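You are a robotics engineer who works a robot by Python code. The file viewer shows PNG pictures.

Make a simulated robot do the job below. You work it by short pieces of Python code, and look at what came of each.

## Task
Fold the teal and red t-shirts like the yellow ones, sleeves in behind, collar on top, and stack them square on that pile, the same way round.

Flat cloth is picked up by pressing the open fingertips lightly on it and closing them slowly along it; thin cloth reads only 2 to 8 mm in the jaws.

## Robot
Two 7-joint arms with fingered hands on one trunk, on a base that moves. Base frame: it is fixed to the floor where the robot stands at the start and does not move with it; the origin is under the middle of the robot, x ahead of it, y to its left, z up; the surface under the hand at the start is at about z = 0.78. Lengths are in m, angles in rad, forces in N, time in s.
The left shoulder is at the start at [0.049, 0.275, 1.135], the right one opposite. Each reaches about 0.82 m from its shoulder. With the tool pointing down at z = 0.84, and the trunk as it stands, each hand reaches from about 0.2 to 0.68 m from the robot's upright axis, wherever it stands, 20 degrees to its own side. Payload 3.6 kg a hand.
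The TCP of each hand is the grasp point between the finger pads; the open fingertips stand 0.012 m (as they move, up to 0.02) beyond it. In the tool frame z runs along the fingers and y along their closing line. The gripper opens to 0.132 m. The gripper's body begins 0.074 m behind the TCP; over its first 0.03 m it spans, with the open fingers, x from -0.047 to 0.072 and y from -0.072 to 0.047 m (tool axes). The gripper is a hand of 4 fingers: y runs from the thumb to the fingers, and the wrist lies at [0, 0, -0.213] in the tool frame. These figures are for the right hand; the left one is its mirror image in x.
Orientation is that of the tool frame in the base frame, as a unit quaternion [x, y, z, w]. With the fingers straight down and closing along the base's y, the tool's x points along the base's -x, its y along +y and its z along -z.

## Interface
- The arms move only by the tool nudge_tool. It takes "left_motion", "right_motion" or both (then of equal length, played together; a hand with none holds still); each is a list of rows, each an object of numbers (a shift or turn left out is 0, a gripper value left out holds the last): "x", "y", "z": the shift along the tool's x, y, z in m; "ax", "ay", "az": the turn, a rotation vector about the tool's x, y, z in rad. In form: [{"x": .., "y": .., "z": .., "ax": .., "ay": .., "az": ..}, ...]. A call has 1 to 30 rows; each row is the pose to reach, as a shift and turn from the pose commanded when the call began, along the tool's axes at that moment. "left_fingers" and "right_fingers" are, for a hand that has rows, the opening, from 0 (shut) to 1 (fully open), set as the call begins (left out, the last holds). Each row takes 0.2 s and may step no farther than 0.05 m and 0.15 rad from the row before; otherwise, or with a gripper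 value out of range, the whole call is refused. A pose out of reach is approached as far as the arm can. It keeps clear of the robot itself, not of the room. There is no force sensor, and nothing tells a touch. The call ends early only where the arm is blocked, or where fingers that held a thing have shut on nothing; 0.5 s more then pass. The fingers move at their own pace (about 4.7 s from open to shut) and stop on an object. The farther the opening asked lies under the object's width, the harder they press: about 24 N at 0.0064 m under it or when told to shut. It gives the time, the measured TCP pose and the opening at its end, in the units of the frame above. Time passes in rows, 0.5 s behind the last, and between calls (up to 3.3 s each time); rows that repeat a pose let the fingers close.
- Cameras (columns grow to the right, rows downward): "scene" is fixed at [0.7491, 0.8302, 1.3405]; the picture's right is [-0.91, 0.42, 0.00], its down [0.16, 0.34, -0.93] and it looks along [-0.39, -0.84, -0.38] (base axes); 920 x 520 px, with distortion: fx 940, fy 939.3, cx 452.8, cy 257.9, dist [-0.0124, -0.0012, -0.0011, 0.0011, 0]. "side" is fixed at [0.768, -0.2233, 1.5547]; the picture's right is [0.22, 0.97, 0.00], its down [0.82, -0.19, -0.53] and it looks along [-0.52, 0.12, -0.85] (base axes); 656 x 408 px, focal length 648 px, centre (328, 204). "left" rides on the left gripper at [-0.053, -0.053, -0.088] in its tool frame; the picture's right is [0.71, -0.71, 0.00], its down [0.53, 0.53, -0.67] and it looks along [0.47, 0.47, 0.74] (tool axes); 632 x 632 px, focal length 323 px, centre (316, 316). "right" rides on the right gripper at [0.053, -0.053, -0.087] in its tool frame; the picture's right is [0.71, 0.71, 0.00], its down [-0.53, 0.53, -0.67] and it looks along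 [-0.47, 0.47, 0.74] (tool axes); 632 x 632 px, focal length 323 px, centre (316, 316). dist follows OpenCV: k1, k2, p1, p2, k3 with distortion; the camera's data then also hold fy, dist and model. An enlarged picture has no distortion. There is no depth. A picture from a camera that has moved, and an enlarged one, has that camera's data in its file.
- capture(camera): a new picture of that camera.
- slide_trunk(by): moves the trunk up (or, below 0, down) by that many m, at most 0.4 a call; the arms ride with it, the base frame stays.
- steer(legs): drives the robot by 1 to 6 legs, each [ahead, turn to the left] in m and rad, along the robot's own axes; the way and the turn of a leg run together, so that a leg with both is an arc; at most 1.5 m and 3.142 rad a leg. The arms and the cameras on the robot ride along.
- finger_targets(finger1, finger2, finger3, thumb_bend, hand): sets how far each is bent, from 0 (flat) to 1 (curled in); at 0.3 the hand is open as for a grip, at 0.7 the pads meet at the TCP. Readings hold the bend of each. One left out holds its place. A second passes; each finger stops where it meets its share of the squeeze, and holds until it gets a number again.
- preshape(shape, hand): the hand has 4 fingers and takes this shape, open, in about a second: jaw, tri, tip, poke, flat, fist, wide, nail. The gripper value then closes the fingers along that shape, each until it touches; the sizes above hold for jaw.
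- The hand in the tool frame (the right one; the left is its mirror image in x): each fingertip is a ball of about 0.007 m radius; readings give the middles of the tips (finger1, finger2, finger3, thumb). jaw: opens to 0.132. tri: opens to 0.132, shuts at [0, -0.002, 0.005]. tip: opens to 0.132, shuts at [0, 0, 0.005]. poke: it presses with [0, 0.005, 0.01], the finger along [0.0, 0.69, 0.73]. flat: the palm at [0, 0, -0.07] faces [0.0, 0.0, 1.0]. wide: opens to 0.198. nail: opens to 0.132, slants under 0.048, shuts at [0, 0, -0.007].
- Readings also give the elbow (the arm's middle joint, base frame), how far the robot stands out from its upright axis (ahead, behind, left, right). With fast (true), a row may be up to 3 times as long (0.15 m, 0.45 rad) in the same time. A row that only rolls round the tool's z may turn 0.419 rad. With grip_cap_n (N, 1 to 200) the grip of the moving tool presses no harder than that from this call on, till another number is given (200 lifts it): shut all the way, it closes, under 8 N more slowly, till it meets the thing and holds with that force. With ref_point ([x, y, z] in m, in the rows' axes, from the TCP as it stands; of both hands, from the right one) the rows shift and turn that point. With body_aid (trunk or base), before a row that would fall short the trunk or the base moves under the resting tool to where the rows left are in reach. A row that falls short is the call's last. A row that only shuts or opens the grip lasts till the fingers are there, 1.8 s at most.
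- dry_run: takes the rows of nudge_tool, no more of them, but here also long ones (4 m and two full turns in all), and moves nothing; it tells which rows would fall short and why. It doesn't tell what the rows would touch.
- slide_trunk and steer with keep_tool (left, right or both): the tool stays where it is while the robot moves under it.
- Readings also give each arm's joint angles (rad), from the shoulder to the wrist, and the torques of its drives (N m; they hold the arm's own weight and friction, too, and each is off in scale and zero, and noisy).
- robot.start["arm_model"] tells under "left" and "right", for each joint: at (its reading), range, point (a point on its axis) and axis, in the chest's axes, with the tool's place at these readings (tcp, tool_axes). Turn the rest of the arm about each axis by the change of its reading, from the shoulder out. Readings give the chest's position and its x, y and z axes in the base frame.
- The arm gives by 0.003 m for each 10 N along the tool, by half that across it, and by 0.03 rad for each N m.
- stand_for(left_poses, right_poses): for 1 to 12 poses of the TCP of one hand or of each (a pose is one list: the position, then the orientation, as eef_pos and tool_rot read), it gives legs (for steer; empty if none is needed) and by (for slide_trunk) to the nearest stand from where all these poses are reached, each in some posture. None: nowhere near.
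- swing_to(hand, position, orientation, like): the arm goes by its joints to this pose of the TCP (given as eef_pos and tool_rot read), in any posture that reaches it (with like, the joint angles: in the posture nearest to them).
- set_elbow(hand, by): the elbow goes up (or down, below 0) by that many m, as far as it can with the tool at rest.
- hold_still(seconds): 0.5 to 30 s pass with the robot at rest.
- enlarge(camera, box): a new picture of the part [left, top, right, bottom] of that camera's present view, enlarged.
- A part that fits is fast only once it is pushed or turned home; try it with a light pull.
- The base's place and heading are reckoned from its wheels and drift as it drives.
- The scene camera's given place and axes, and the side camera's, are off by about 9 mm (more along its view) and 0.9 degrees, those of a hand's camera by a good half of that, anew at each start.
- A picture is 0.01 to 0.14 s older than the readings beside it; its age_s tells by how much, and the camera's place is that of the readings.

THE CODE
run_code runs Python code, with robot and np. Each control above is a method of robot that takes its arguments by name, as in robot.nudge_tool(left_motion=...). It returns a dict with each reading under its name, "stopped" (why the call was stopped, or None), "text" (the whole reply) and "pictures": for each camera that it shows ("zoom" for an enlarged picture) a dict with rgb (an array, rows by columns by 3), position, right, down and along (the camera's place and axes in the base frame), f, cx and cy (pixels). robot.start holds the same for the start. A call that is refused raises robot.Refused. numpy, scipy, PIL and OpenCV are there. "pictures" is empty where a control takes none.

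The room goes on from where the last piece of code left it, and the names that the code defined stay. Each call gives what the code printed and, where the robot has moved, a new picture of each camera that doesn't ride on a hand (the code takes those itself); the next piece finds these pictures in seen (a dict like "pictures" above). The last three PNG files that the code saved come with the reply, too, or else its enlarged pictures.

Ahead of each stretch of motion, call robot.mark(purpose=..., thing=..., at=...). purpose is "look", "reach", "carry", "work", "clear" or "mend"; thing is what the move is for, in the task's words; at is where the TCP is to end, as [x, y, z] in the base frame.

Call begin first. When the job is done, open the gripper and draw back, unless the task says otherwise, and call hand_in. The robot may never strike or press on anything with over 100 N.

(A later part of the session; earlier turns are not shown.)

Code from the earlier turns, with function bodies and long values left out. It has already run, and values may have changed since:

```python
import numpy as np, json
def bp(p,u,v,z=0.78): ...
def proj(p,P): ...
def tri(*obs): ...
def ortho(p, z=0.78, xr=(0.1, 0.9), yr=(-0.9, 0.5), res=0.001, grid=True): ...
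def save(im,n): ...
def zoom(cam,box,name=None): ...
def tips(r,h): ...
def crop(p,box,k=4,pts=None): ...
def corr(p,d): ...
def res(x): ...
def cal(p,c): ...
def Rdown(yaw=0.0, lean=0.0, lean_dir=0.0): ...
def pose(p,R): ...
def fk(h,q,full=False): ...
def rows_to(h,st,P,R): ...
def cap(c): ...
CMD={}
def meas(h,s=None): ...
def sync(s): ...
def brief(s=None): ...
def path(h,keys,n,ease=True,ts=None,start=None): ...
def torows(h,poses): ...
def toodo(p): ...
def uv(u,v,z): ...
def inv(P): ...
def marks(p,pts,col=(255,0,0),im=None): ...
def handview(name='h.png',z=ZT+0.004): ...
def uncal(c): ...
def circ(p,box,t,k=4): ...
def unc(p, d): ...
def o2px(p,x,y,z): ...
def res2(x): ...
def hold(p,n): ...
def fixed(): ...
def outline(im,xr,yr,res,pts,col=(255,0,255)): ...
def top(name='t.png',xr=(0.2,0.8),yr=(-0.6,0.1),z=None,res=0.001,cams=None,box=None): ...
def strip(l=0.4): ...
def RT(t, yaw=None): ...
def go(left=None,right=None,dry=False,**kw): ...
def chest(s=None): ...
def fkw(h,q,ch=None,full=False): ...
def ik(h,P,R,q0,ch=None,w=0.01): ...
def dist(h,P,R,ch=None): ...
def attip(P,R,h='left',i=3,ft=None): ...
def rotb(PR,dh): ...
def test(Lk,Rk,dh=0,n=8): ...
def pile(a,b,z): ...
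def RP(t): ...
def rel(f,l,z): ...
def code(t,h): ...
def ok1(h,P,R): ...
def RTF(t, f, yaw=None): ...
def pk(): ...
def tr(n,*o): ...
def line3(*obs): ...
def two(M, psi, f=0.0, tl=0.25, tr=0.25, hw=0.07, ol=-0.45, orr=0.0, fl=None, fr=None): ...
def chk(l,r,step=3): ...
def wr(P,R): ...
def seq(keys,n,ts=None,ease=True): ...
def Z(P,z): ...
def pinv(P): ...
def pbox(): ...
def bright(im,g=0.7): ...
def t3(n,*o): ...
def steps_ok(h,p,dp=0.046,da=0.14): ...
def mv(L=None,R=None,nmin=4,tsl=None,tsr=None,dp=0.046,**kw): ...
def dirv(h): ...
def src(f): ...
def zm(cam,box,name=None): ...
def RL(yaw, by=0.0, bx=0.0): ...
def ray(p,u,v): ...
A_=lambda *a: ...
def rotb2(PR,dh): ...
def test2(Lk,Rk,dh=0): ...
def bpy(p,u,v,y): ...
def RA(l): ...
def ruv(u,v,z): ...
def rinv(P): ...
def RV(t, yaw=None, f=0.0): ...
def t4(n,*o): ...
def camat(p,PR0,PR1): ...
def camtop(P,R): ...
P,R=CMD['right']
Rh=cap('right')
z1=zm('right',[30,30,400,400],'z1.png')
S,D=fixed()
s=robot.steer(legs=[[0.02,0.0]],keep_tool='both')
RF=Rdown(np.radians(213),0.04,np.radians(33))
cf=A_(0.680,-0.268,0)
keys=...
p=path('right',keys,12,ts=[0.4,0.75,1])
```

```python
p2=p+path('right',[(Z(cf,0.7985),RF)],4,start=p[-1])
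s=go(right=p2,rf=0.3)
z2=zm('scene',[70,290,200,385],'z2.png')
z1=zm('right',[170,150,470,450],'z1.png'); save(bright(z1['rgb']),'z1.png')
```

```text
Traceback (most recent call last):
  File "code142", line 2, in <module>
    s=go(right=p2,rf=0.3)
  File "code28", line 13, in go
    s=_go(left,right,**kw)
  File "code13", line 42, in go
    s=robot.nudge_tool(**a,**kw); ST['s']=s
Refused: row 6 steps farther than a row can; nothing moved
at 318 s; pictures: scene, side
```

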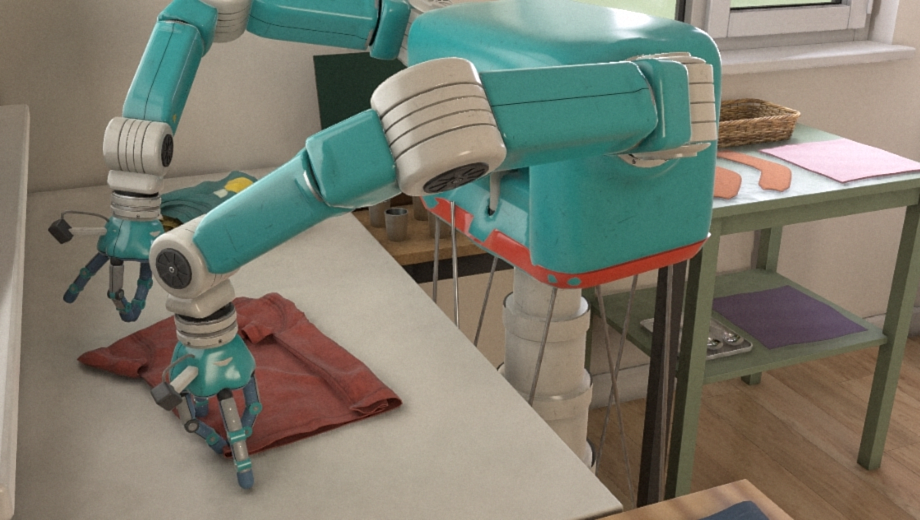

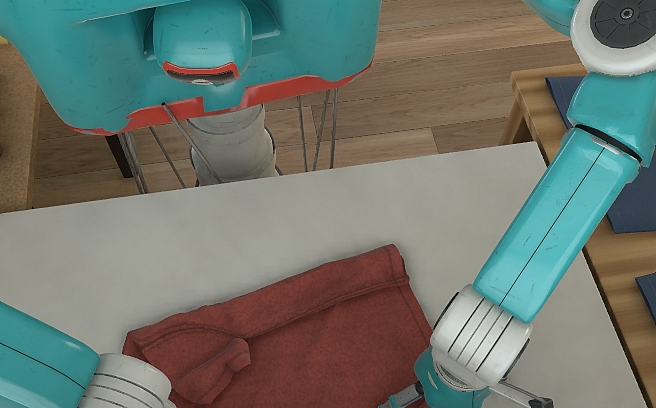

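```python
s=mv(R=keys+[(Z(cf,0.7985),RF)],nmin=16,tsr=[0.3,0.58,0.78,1],rf=0.3)
z2=zm('scene',[70,290,200,385],'z2.png')
z1=zm('right',[170,150,470,450],'z1.png'); save(bright(z1['rgb']),'z1.png')
```

```text
t 321.5 stopped None base [0.0873, -0.2168, 0.056] chest [0.0986, -0.2168, 1.1051]
left [ 0.5991 -0.0275  0.7978] err [-0.4  0.3  0.4] [0.    0.    0.001] w 0.0008 bend [0.28, 0.69, 0.27, 0.7] 
   q [1.682, 0.642, -1.925, 1.377, -1.236, 1.018, 0.969] tq [14.47, 3.35, 4.03, -1.7, -0.07, 0.14, 0.09] elbow [0.422, 0.147, 1.1579] 
   tips [[0.5921, 0.0475, 0.7928], [0.5893, -0.0291, 0.794], [0.6067, -0.1033, 0.7938], [0.6013, -0.0275, 0.7933]]
right [ 0.6807 -0.2677  0.8   ] err [0.7 0.3 1.5] [0.    0.    0.006] w 0.0405 bend [0.07, 0.58, 0.06, 0.58] 
   q [1.602, 0.325, -1.766, 0.829, -1.237, 1.166, -1.337] tq [11.24, 3.74, 3.3, -1.98, -0.04, -0.08, -0.06] elbow [0.465, -0.451, 1.108] 
   tips [[0.7583, -0.2155, 0.812], [0.6945, -0.2891, 0.7953], [0.6004, -0.3205, 0.8056], [0.6662, -0.2461, 0.795]]
at 321 s; pictures: scene, side, z2.png, z1.png
```

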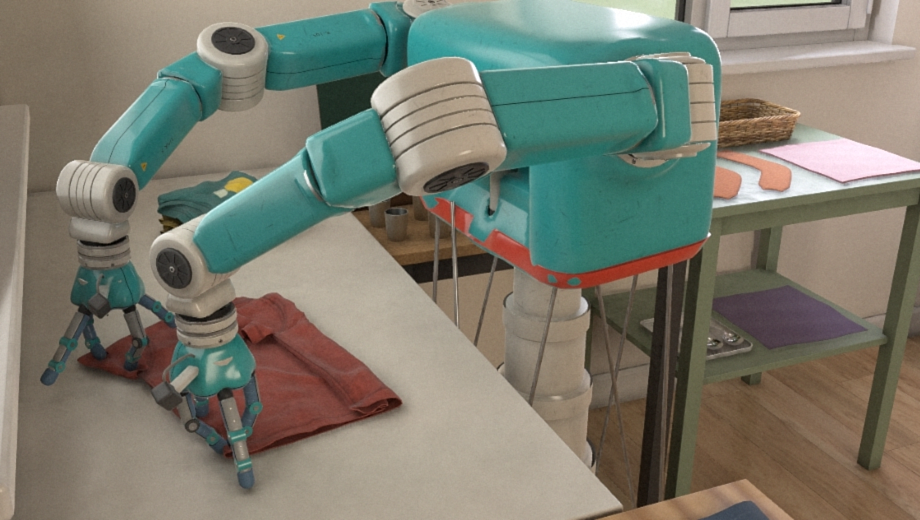

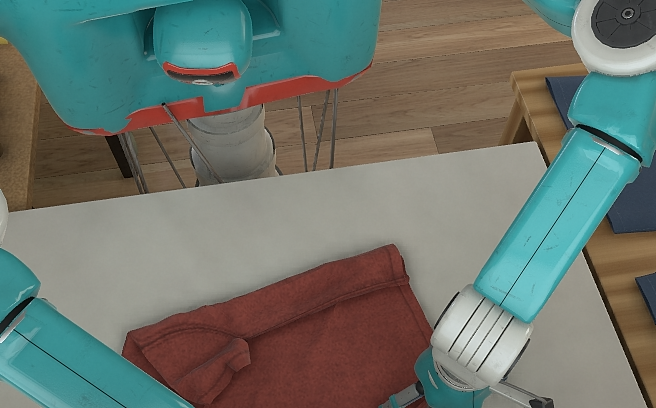

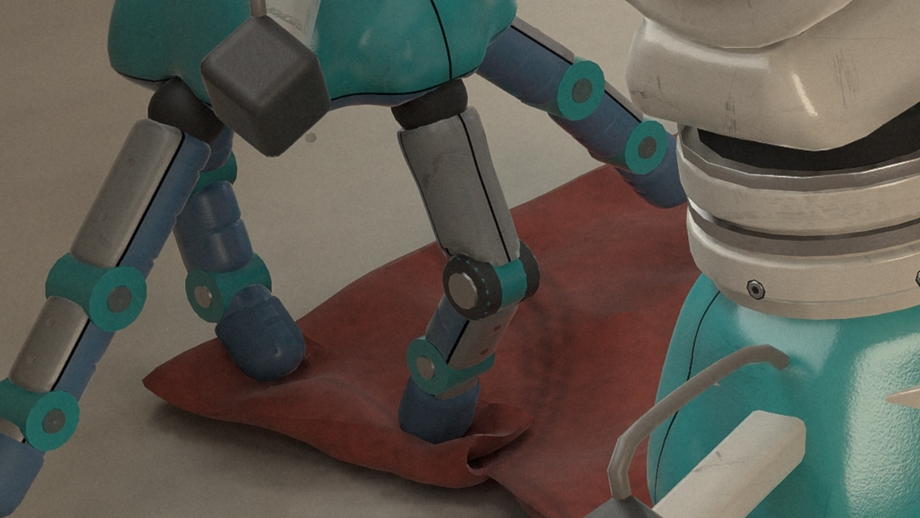

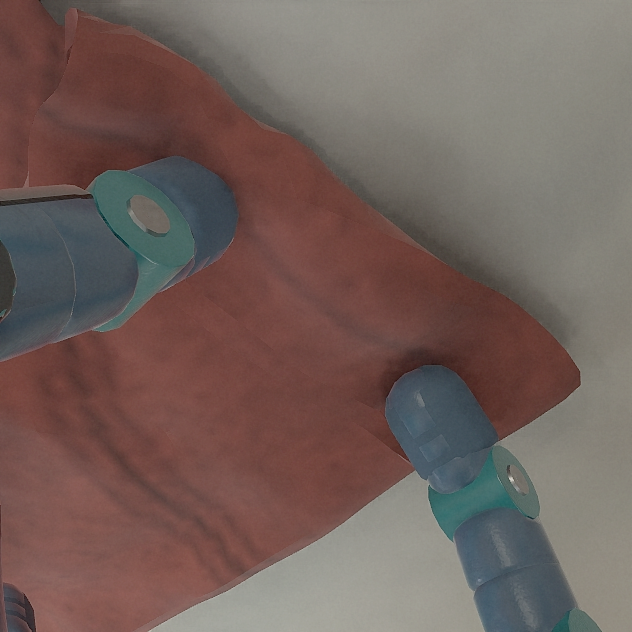

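```python
s=go(right=[(Z(cf,0.7985),RF)]*9,rf=0.0)
z2=zm('scene',[70,290,200,385],'z2.png')
z1=zm('right',[170,150,470,450],'z1.png'); save(bright(z1['rgb']),'z1.png')
```

```text
t 325.2 stopped None base [0.0873, -0.2168, 0.056] chest [0.0985, -0.2167, 1.1051]
left [ 0.5996 -0.0276  0.7979] err [0.1 0.2 0.5] [0. 0. 0.] w 0.0008 bend [0.28, 0.69, 0.27, 0.7] 
   q [1.682, 0.641, -1.925, 1.374, -1.236, 1.019, 0.967] tq [15.22, 3.88, 4.35, -1.71, -0.16, 0.19, 0.06] elbow [0.422, 0.147, 1.1579] 
   tips [[0.5927, 0.0474, 0.7929], [0.5898, -0.0292, 0.7941], [0.6071, -0.1034, 0.7939], [0.6018, -0.0276, 0.7934]]
right [ 0.6802 -0.2673  0.8005] err [0.2 0.7 2. ] [ 0.001 -0.001  0.004] w 0.0 bend [0.24, 0.69, 0.27, 0.7] 
   q [1.604, 0.326, -1.766, 0.834, -1.237, 1.164, -1.333] tq [10.76, 3.87, 2.58, -2.21, -0.2, 0.05, -0.06] elbow [0.465, -0.4519, 1.109] 
   tips [[0.7464, -0.2249, 0.8011], [0.6855, -0.2747, 0.7946], [0.6165, -0.3088, 0.7934], [0.6767, -0.2608, 0.7946]]
at 325 s; pictures: scene, side, z2.png, z1.png
```

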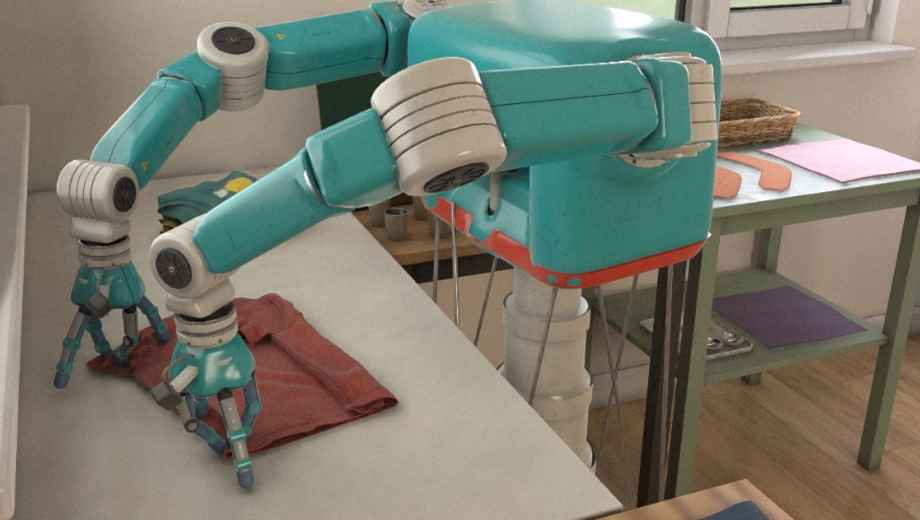

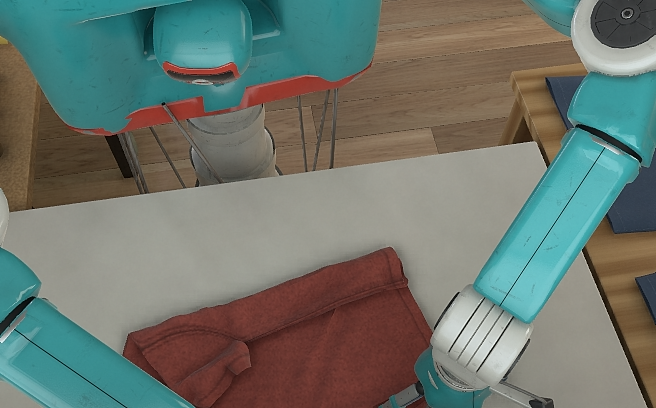

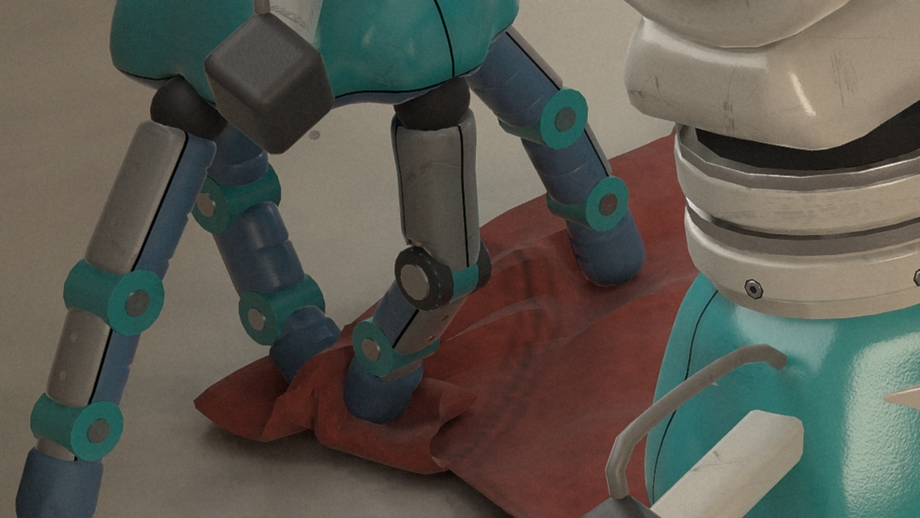

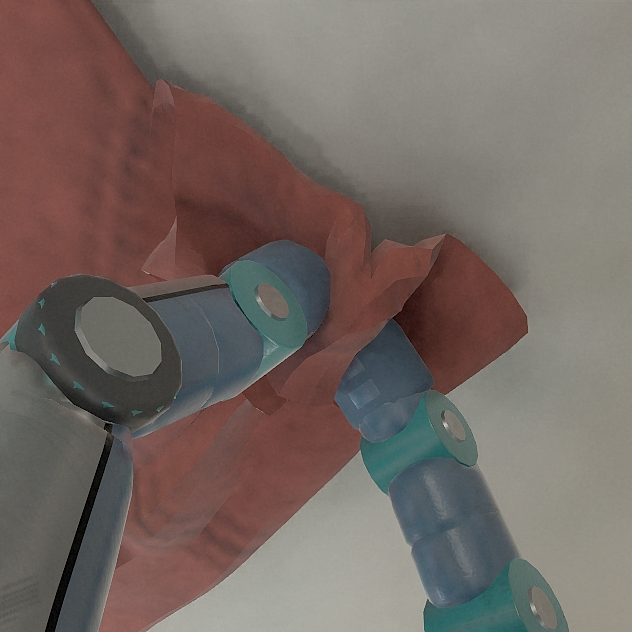

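```python
robot.mark(purpose='work',thing='red t-shirt (fold the far side and sleeve in)',at=[0.655,-0.28,0.87])
keys=[(A_(0.677,-0.27,0.83),Rdown(np.radians(210),0.08,np.radians(25))),(A_(0.655,-0.282,0.872),Rdown(np.radians(198),0.16,np.radians(15)))]
print([tuple(map(float,camtop(*a))) for a in keys])
s=mv(R=keys,nmin=8)
z2=zm('scene',[60,240,240,385],'z2.png')
Rh=cap('right'); save(bright(Rh['rgb']),'r0.png')
Lh=cap('left'); save(bright(Lh['rgb']),'l0.png')
```

```text
[(0.705, 0.952), (0.69, 0.997)]
t 327.3 stopped None base [0.0873, -0.2168, 0.056] chest [0.0989, -0.2166, 1.1046]
left [ 0.5997 -0.0279  0.7981] err [ 0.2 -0.1  0.7] [-0.003 -0.     0.   ] w 0.0008 bend [0.28, 0.69, 0.26, 0.7] 
   q [1.684, 0.642, -1.923, 1.375, -1.234, 1.018, 0.967] tq [14.41, 4.63, 3.44, -1.63, -0.31, 0.56, 0.11] elbow [0.422, 0.147, 1.1579] 
   tips [[0.5928, 0.0471, 0.7929], [0.5899, -0.0295, 0.7943], [0.6072, -0.1045, 0.7951], [0.6019, -0.0279, 0.7936]]
right [ 0.6545 -0.281   0.872 ] err [-0.5  1.   0. ] [0.001 0.001 0.002] w 0.0 bend [0.24, 0.69, 0.27, 0.7] 
   q [1.803, 0.569, -1.841, 1.325, -1.297, 1.04, -0.796] tq [12.1, 4.88, 3.62, -3.84, -0.3, 0.4, -0.04] elbow [0.4608, -0.5059, 1.1911] 
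   tips [[0.7289, -0.2575, 0.8818], [0.658, -0.2883, 0.8669], [0.5835, -0.3041, 0.8561], [0.6535, -0.2737, 0.8662]]
at 328 s; pictures: scene, side, z2.png, r0.png, l0.png
```

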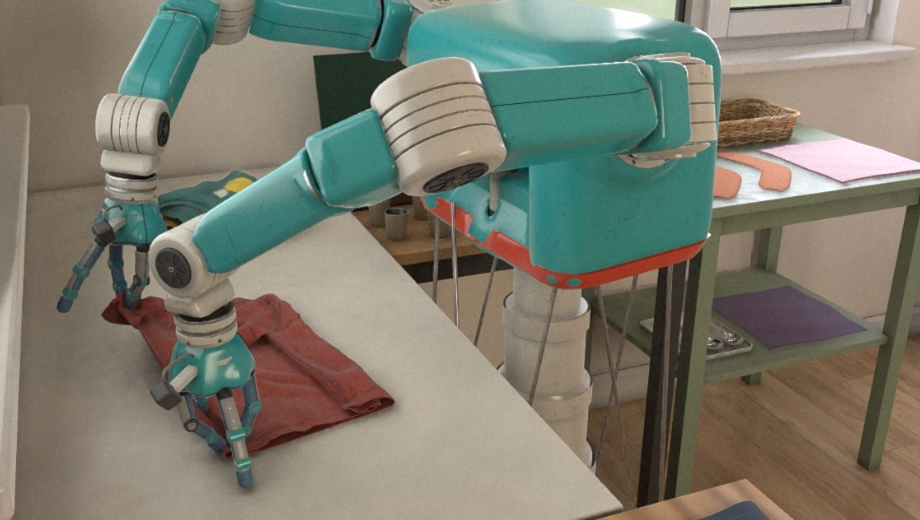

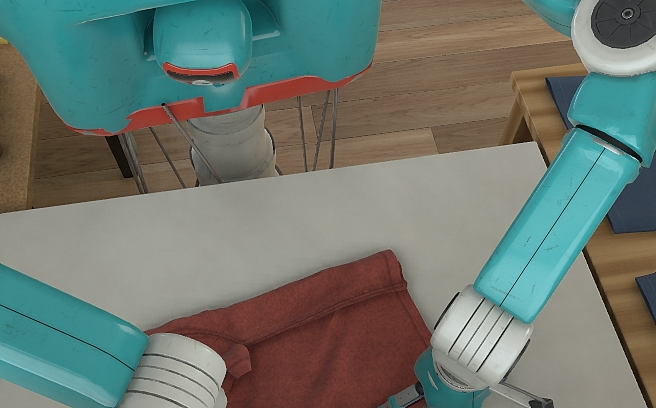

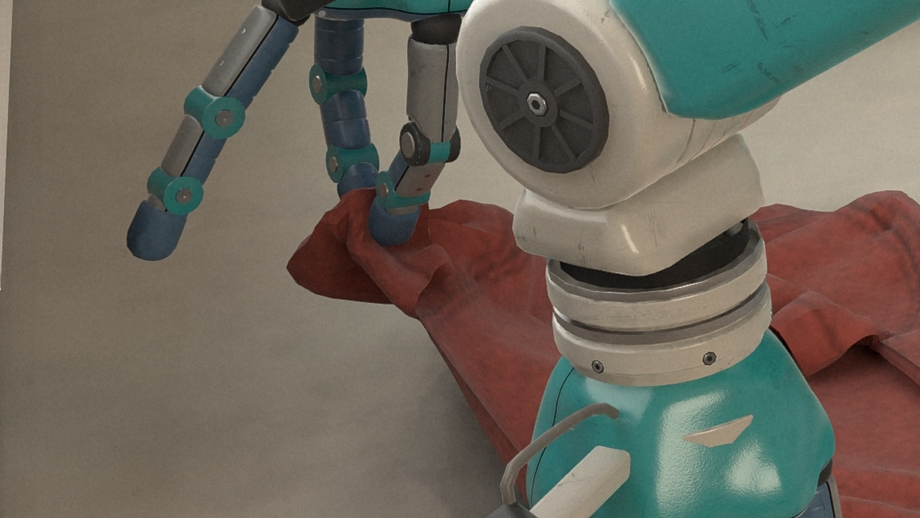

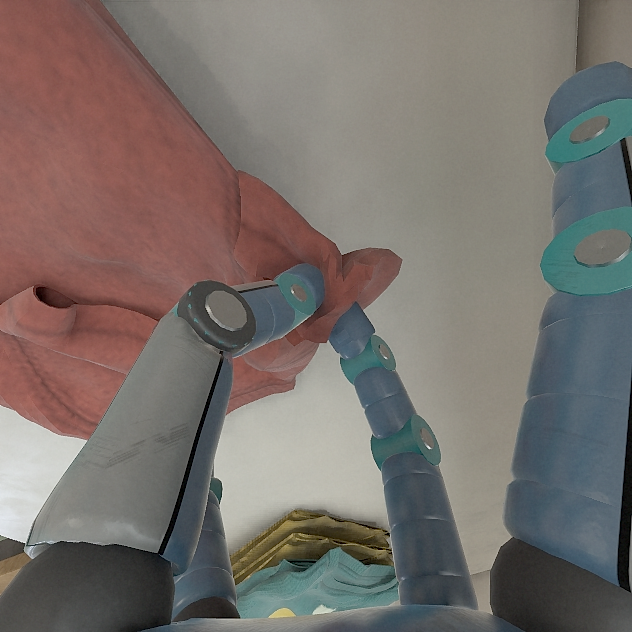

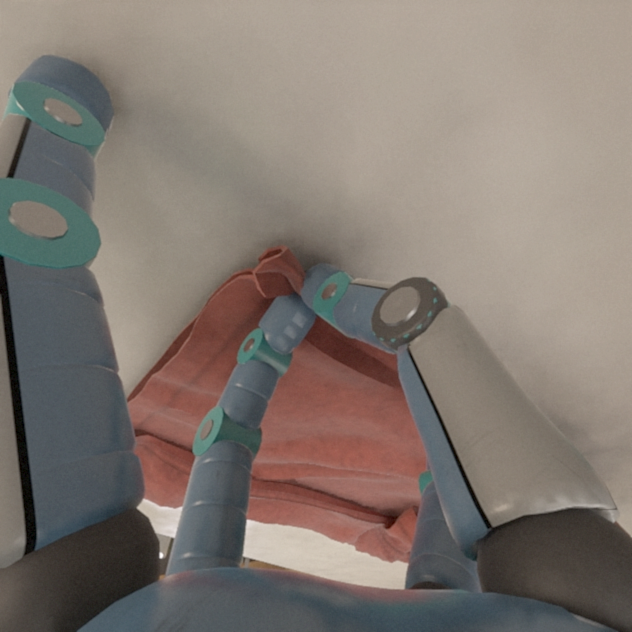

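```python
S,D=fixed()
z3=zm('side',[130,230,450,408],'z3.png')
top('t.png',(0.3,0.75),(-0.5,0.05),z=0.795,cams=(S,D))
for p in[(392,250),(345,264),(300,282),(250,297),(205,310),(150,330),(407,290),(428,335)]: P=bp(D,*p,0.796); print(p,np.round(P,3),rinv(P))
print(rinv(CMD['left'][0]),rinv(CMD['right'][0]))
```

```text
(392, 250) [ 0.403 -0.037  0.796] [ 0.0064 -0.07  ]
(345, 264) [ 0.41  -0.102  0.796] [ 0.0717 -0.0696]
(300, 282) [ 0.423 -0.164  0.796] [ 0.1345 -0.0631]
(250, 297) [ 0.429 -0.229  0.796] [ 0.2001 -0.0627]
(205, 310) [ 0.435 -0.287  0.796] [ 0.2575 -0.063 ]
(150, 330) [ 0.447 -0.355  0.796] [ 0.3268 -0.0581]
(407, 290) [ 0.462 -0.034  0.796] [ 0.0089 -0.0109]
(428, 335) [ 0.525 -0.025  0.796] [0.0067 0.0523]
[0.0164 0.1265] [0.2749 0.1565]
at 328 s; pictures: z3.png, t.png
```

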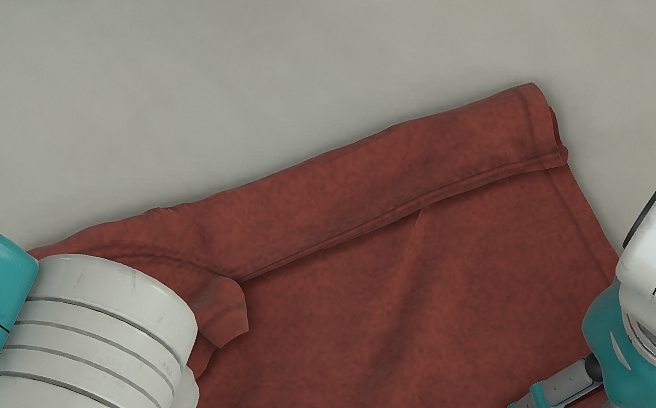

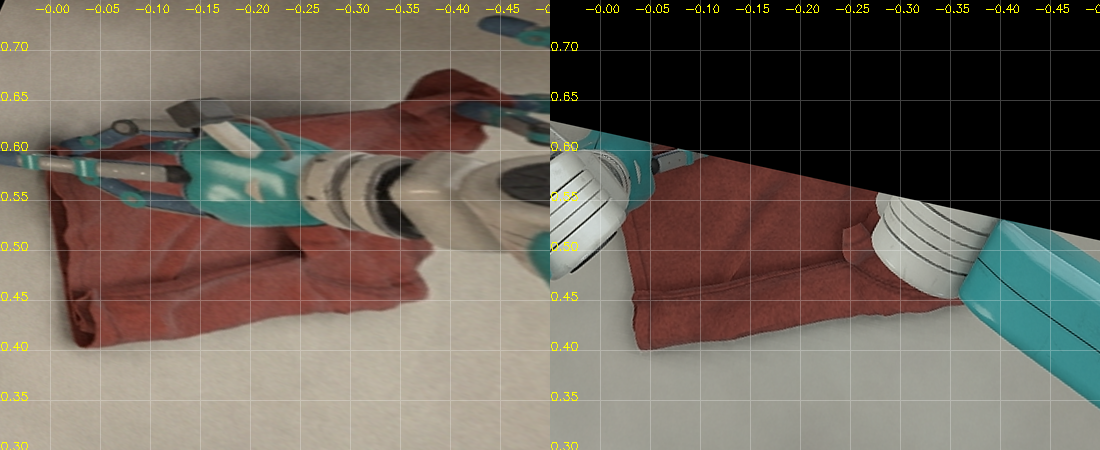

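```python
AX=np.radians(-83.0); O_=A_(0.488,-0.0235); U_=A_(np.cos(AX),np.sin(AX)); V_=A_(-np.sin(AX),np.cos(AX)); VHr=AX+np.pi/2
print(rinv(CMD['left'][0]),rinv(CMD['right'][0]),[rinv(bp(D,*p,0.796)) for p in[(392,250),(300,282),(205,310),(150,330)]])
RI=lambda yaw,l: Rdown(np.radians(yaw),l,np.radians(7))
LK=[(ruv(0.017,0.106,0.818),RV(-0.12)),(ruv(0.018,0.086,0.827),RV(-0.38)),(ruv(0.018,0.068,0.823),RV(-0.6)),(ruv(0.018,0.059,0.817),RV(-0.7))]
RK=[(ruv(0.258,0.12,0.872),RI(190,0.17)),(ruv(0.254,0.08,0.868),RI(178,0.18)),(ruv(0.255,0.045,0.852),RI(168,0.16)),(ruv(0.257,0.026,0.834),RI(162,0.13))]
ts=[0.25,0.53,0.8,1]
test2(LK,RK)
s=mv(L=LK,R=RK,nmin=14,tsl=ts,tsr=ts)
S,D=fixed()
top('t.png',(0.3,0.75),(-0.5,0.05),z=0.797,cams=(S,D))
Lh,Rh=handview('h.png',0.79)
zS=zm('scene',[120,250,440,470],'zS.png')
```

```text
[0.0179 0.1101] [0.2769 0.1343] [array([ 0.0034, -0.0861]), array([ 0.1315, -0.0821]), array([ 0.2546, -0.0848]), array([ 0.3239, -0.0814])]
dh 0 ['every row is in reach'] [0.468, 0.402, 0.359, 0.345] [0.501, 0.464, 0.437, 0.427]
t 330.8 stopped None base [0.0873, -0.2168, 0.056] chest [0.0987, -0.2165, 1.1044]
left [ 0.5488 -0.0344  0.8172] err [ 0.  -0.2  0.2] [ 0.001 -0.001 -0.004] w 0.0005 bend [0.28, 0.69, 0.27, 0.7] 
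   q [1.801, 0.672, -2.129, 2.129, -2.512, 1.138, 2.314] tq [12.98, 2.77, 4.17, -0.51, -0.3, 0.37, 0.04] elbow [0.4159, 0.148, 1.1919] 
   tips [[0.5434, 0.0408, 0.8139], [0.544, -0.0356, 0.8078], [0.5598, -0.1095, 0.8139], [0.5535, -0.034, 0.8152]]
right [ 0.5448 -0.2755  0.8339] err [-0.3 -0.1 -0.1] [0.002 0.001 0.   ] w 0.0 bend [0.24, 0.7, 0.27, 0.7] 
   q [1.906, 0.583, -1.995, 1.765, -1.442, 0.867, 0.265] tq [10.93, 3.47, 4.0, -2.07, -0.06, 0.05, 0.02] elbow [0.453, -0.5028, 1.2198] 
   tips [[0.6191, -0.3006, 0.8403], [0.5432, -0.2823, 0.8292], [0.4734, -0.2516, 0.8212], [0.5482, -0.2686, 0.8285]]
at 331 s; pictures: scene, side, t.png, h.png, zS.png
```

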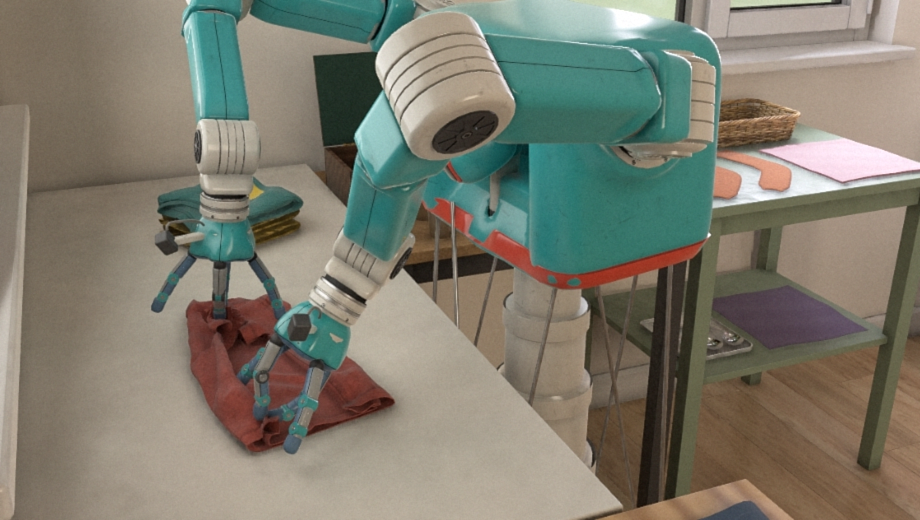

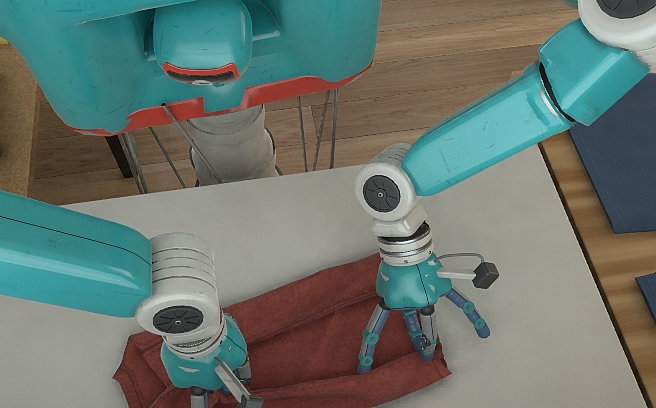

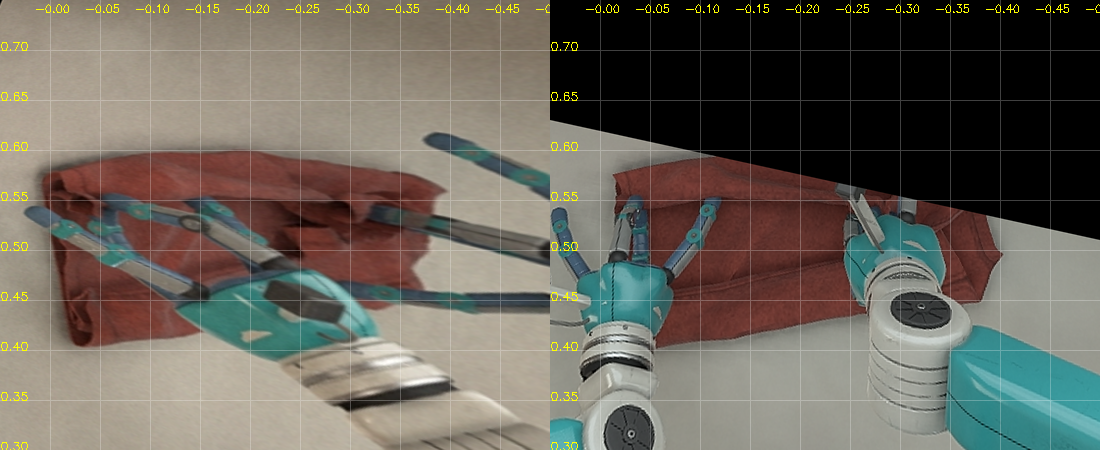

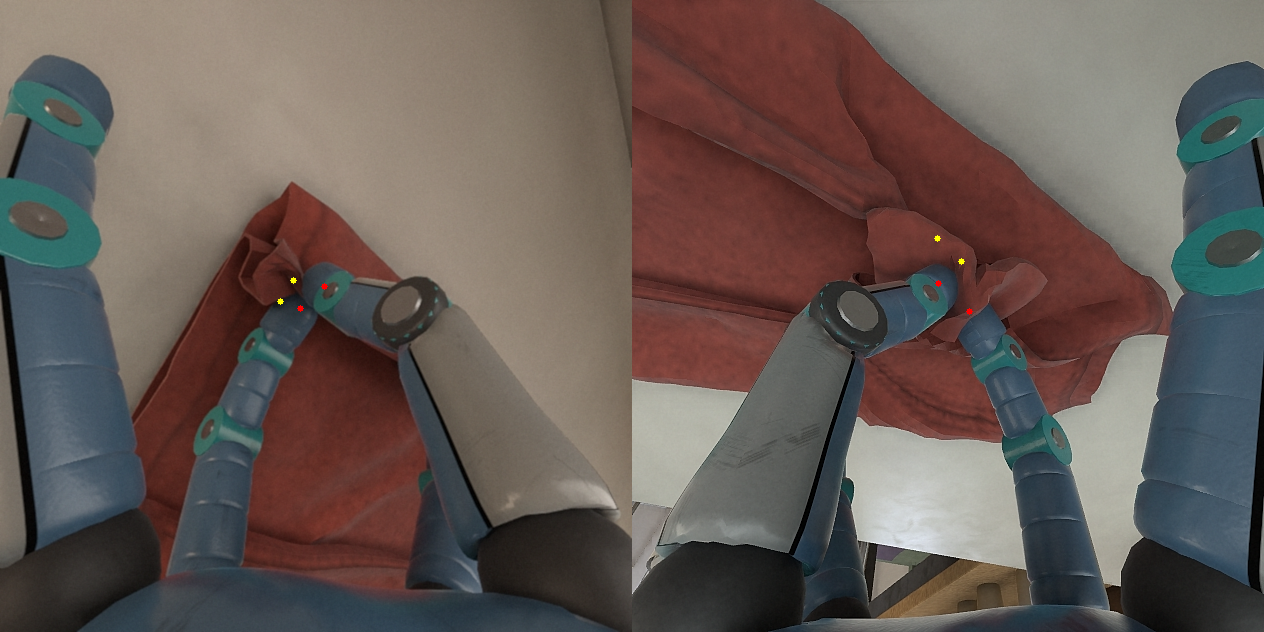

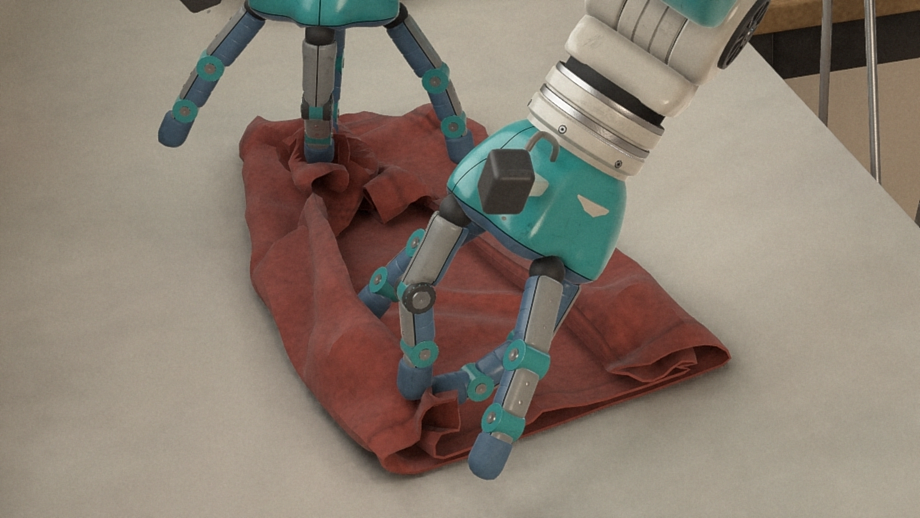

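```python
for p in[(815,0),(850,25),(900,72),(960,120),(1010,157),(1060,200),(1110,250),(1150,280),(1170,310),(1162,335),(1120,343),(1090,402)]:
    print(p,[rinv(bp(Rh,p[0]-632,p[1],z)) for z in(0.79,0.80,0.81)])
z1=zm('right',[300,150,560,410],'z1.png'); save(bright(z1['rgb']),'z1.png')
z2=zm('side',[90,310,230,408],'z2.png')
z3=zm('scene',[170,280,290,370],'z3.png')
```

```text
(815, 0) [array([0.1949, 0.0857]), array([0.1979, 0.0849]), array([0.2009, 0.0842])]
(850, 25) [array([0.2052, 0.0837]), array([0.2074, 0.0831]), array([0.2096, 0.0826])]
(900, 72) [array([0.222 , 0.0779]), array([0.2229, 0.0778]), array([0.2238, 0.0777])]
(960, 120) [array([0.2446, 0.0721]), array([0.2438, 0.0725]), array([0.2429, 0.0728])]
(1010, 157) [array([0.2659, 0.0674]), array([0.2634, 0.0681]), array([0.2609, 0.0689])]
(1060, 200) [array([0.2914, 0.0601]), array([0.2869, 0.0614]), array([0.2824, 0.0627])]
(1110, 250) [array([0.3232, 0.0488]), array([0.3163, 0.051 ]), array([0.3093, 0.0531])]
(1150, 280) [array([0.3502, 0.0424]), array([0.3411, 0.045 ]), array([0.3321, 0.0477])]
(1170, 310) [array([0.3712, 0.0318]), array([0.3605, 0.0353]), array([0.3499, 0.0388])]
(1162, 335) [array([0.3784, 0.0177]), array([0.3672, 0.0223]), array([0.356 , 0.0268])]
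(1120, 343) [array([0.3604, 0.0062]), array([0.3506, 0.0117]), array([0.3408, 0.0171])]
(1090, 402) [array([ 0.372 , -0.0389]), array([ 0.3613, -0.0299]), array([ 0.3505, -0.0209])]
at 331 s; pictures: z1.png, z2.png, z3.png
```

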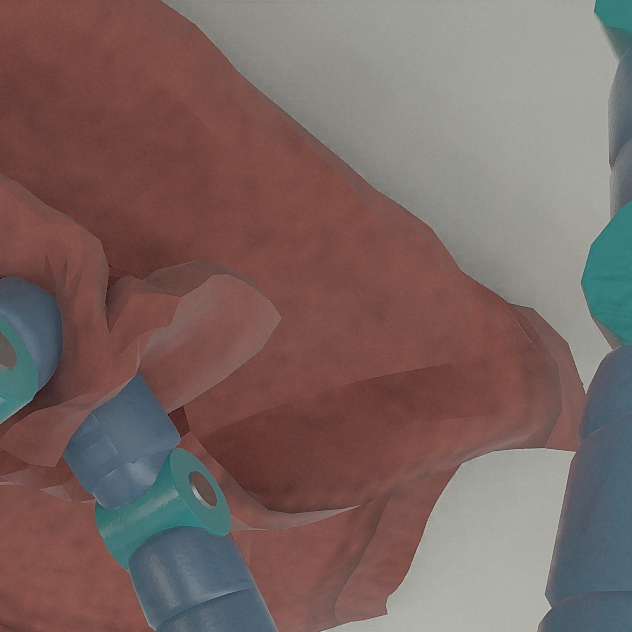

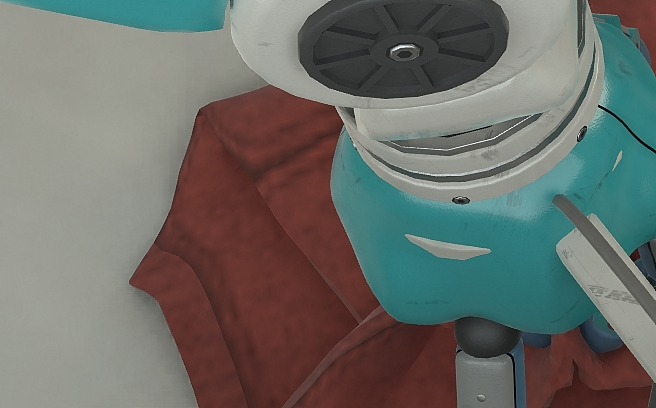

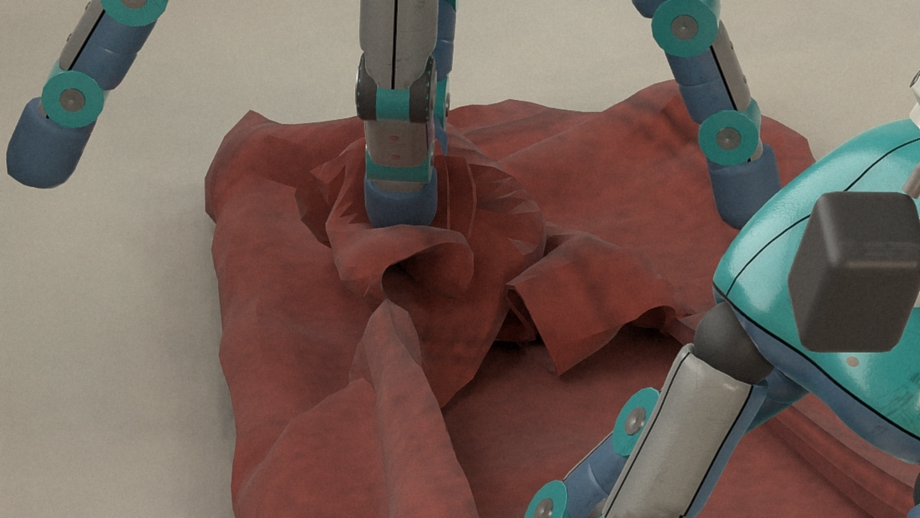

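```python
robot.mark(purpose='mend',thing='far shoulder of the red t-shirt (lay it back out)',at=[float(v) for v in ruv(0.25,0.15,0.828)])
RK=[(ruv(0.256,0.06,0.86),RI(175,0.15)),(ruv(0.253,0.12,0.856),RI(194,0.1)),(ruv(0.25,0.15,0.826),RI(205,0.04))]
print([tuple(map(float,camtop(*a))) for a in RK],[dist('right',*a) for a in RK])
s=mv(R=RK,nmin=12)
S,D=fixed()
top('t.png',(0.3,0.75),(-0.5,0.05),z=0.797,cams=(S,D))
Lh,Rh=handview('h.png',0.79)
zS=zm('scene',[70,260,330,420],'zS.png')
```

```text
[(0.638, 0.986), (0.683, 0.978), (0.705, 0.945)] [0.451, 0.518, 0.563]
t 333.9 stopped None base [0.0873, -0.2168, 0.056] chest [0.0987, -0.2166, 1.1044]
left [ 0.5489 -0.0344  0.8172] err [ 0.1 -0.2  0.2] [ 0.001 -0.001 -0.004] w 0.0005 bend [0.28, 0.69, 0.27, 0.7] 
   q [1.803, 0.672, -2.129, 2.129, -2.512, 1.138, 2.314] tq [13.33, 3.09, 4.0, -0.29, -0.31, 0.44, 0.07] elbow [0.4159, 0.148, 1.1919] 
   tips [[0.5435, 0.0408, 0.8139], [0.5441, -0.0356, 0.8078], [0.5599, -0.1095, 0.8139], [0.5536, -0.034, 0.8152]]
right [ 0.6671 -0.2533  0.8255] err [-0.2  0.1 -0.5] [0.001 0.002 0.001] w 0.0 bend [0.24, 0.7, 0.27, 0.7] 
   q [1.677, 0.346, -1.787, 0.934, -1.22, 1.18, -1.105] tq [12.17, 4.18, 3.79, -2.6, -0.07, -0.13, -0.08] elbow [0.4649, -0.45, 1.1321] 
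   tips [[0.7387, -0.2207, 0.8257], [0.6704, -0.2598, 0.8213], [0.5981, -0.2854, 0.8188], [0.6642, -0.2478, 0.8195]]
at 334 s; pictures: scene, side, t.png, h.png, zS.png
```

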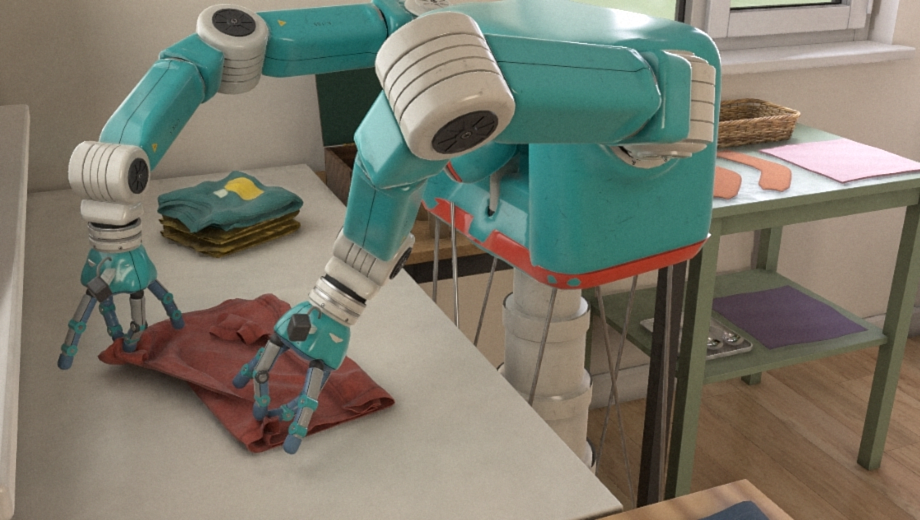

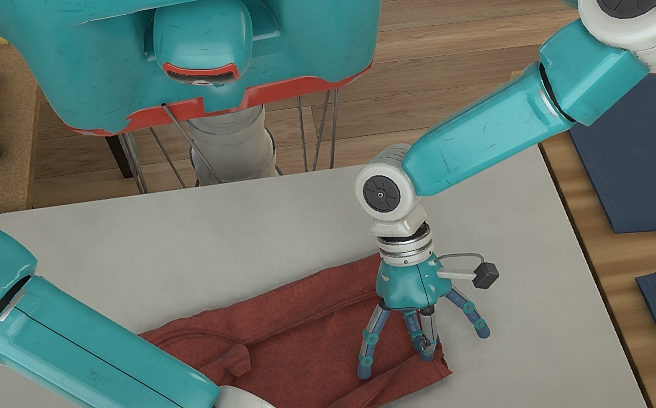

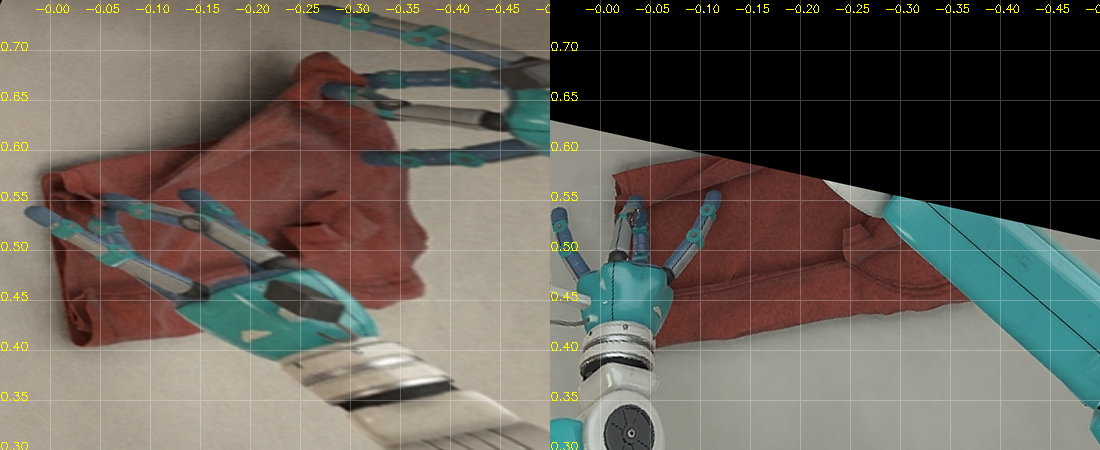

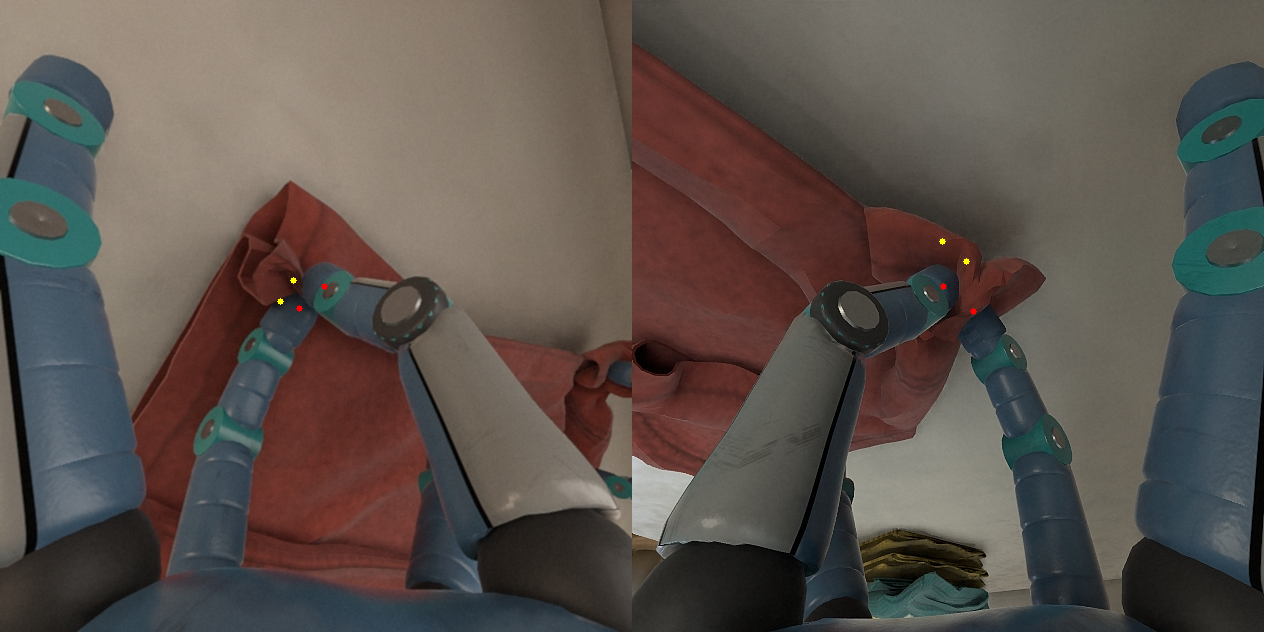

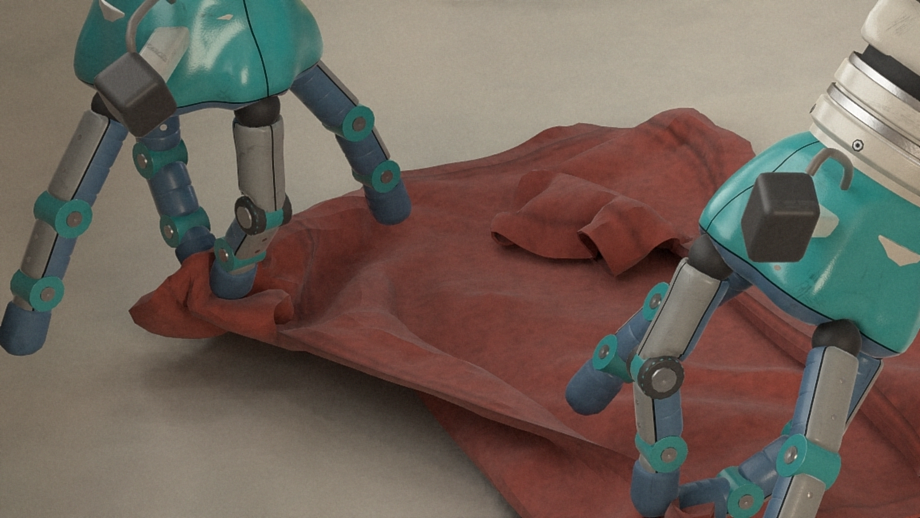

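```python
robot.mark(purpose='mend',thing='far sleeve of the red t-shirt (set it down and spread it)',at=[0.68,-0.272,0.801])
s=mv(R=[(A_(0.672,-0.256,0.802),RI(207,0.03))],nmin=4)
p=path('right',[(A_(0.679,-0.272,0.801),RI(208,0.03))],8,ease=False)
p+=path('right',[(A_(0.678,-0.273,0.825),RI(208,0.05)),(A_(0.66,-0.28,0.85),RI(200,0.12))],6,start=p[-1])
s=go(right=p,rf=0.3)
Rh=cap('right'); save(bright(Rh['rgb']),'r0.png')
z2=zm('scene',[70,290,200,385],'z2.png')
S,D=fixed()
top('t.png',(0.3,0.8),(-0.5,0.05),z=0.795,cams=(S,Rh))
```

```text
t 335.1 stopped None base [0.0873, -0.2168, 0.056] chest [0.0985, -0.2166, 1.1045]
left [ 0.5489 -0.0344  0.8172] err [ 0.1 -0.2  0.2] [ 0.001 -0.001 -0.004] w 0.0005 bend [0.28, 0.69, 0.27, 0.7] 
   q [1.803, 0.672, -2.129, 2.128, -2.512, 1.136, 2.314] tq [13.12, 2.82, 3.9, -0.16, -0.24, 0.45, 0.07] elbow [0.4159, 0.148, 1.1919] 
   tips [[0.5435, 0.0408, 0.8139], [0.5441, -0.0356, 0.8078], [0.5599, -0.1095, 0.8139], [0.5536, -0.034, 0.8152]]
right [ 0.6722 -0.2558  0.8028] err [0.2 0.2 0.8] [-0.001 -0.     0.001] w 0.0 bend [0.24, 0.7, 0.27, 0.7] 
   q [1.627, 0.304, -1.787, 0.846, -1.227, 1.175, -1.189] tq [12.16, 3.78, 3.13, -2.02, -0.11, -0.24, 0.03] elbow [0.4639, -0.4429, 1.1132] 
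   tips [[0.7426, -0.2207, 0.8023], [0.6757, -0.2622, 0.7986], [0.6043, -0.2903, 0.7967], [0.6691, -0.2504, 0.7968]]
t 338.4 stopped None base [0.0873, -0.2168, 0.056] chest [0.0988, -0.2165, 1.1044]
left [ 0.549  -0.0344  0.8171] err [ 0.2 -0.2  0.1] [ 0.001 -0.001 -0.004] w 0.0005 bend [0.28, 0.69, 0.27, 0.7] 
   q [1.803, 0.672, -2.129, 2.129, -2.512, 1.136, 2.314] tq [13.48, 2.88, 4.29, -0.29, -0.33, 0.39, 0.05] elbow [0.4159, 0.148, 1.1919] 
   tips [[0.5436, 0.0408, 0.8138], [0.5442, -0.0356, 0.8077], [0.56, -0.1095, 0.8138], [0.5537, -0.034, 0.8151]]
right [ 0.6603 -0.2801  0.8495] err [ 0.3 -0.1 -0.5] [ 0.003 -0.004  0.001] w 0.0403 bend [0.06, 0.58, 0.06, 0.58] 
   q [1.745, 0.513, -1.822, 1.223, -1.304, 1.079, -0.876] tq [11.86, 3.72, 4.53, -3.07, 0.02, -0.07, -0.11] elbow [0.465, -0.495, 1.1677] 
   tips [[0.7479, -0.2476, 0.8699], [0.6711, -0.3058, 0.8456], [0.5709, -0.3131, 0.8459], [0.6518, -0.2549, 0.8437]]
at 338 s; pictures: scene, side, r0.png, z2.png, t.png
```

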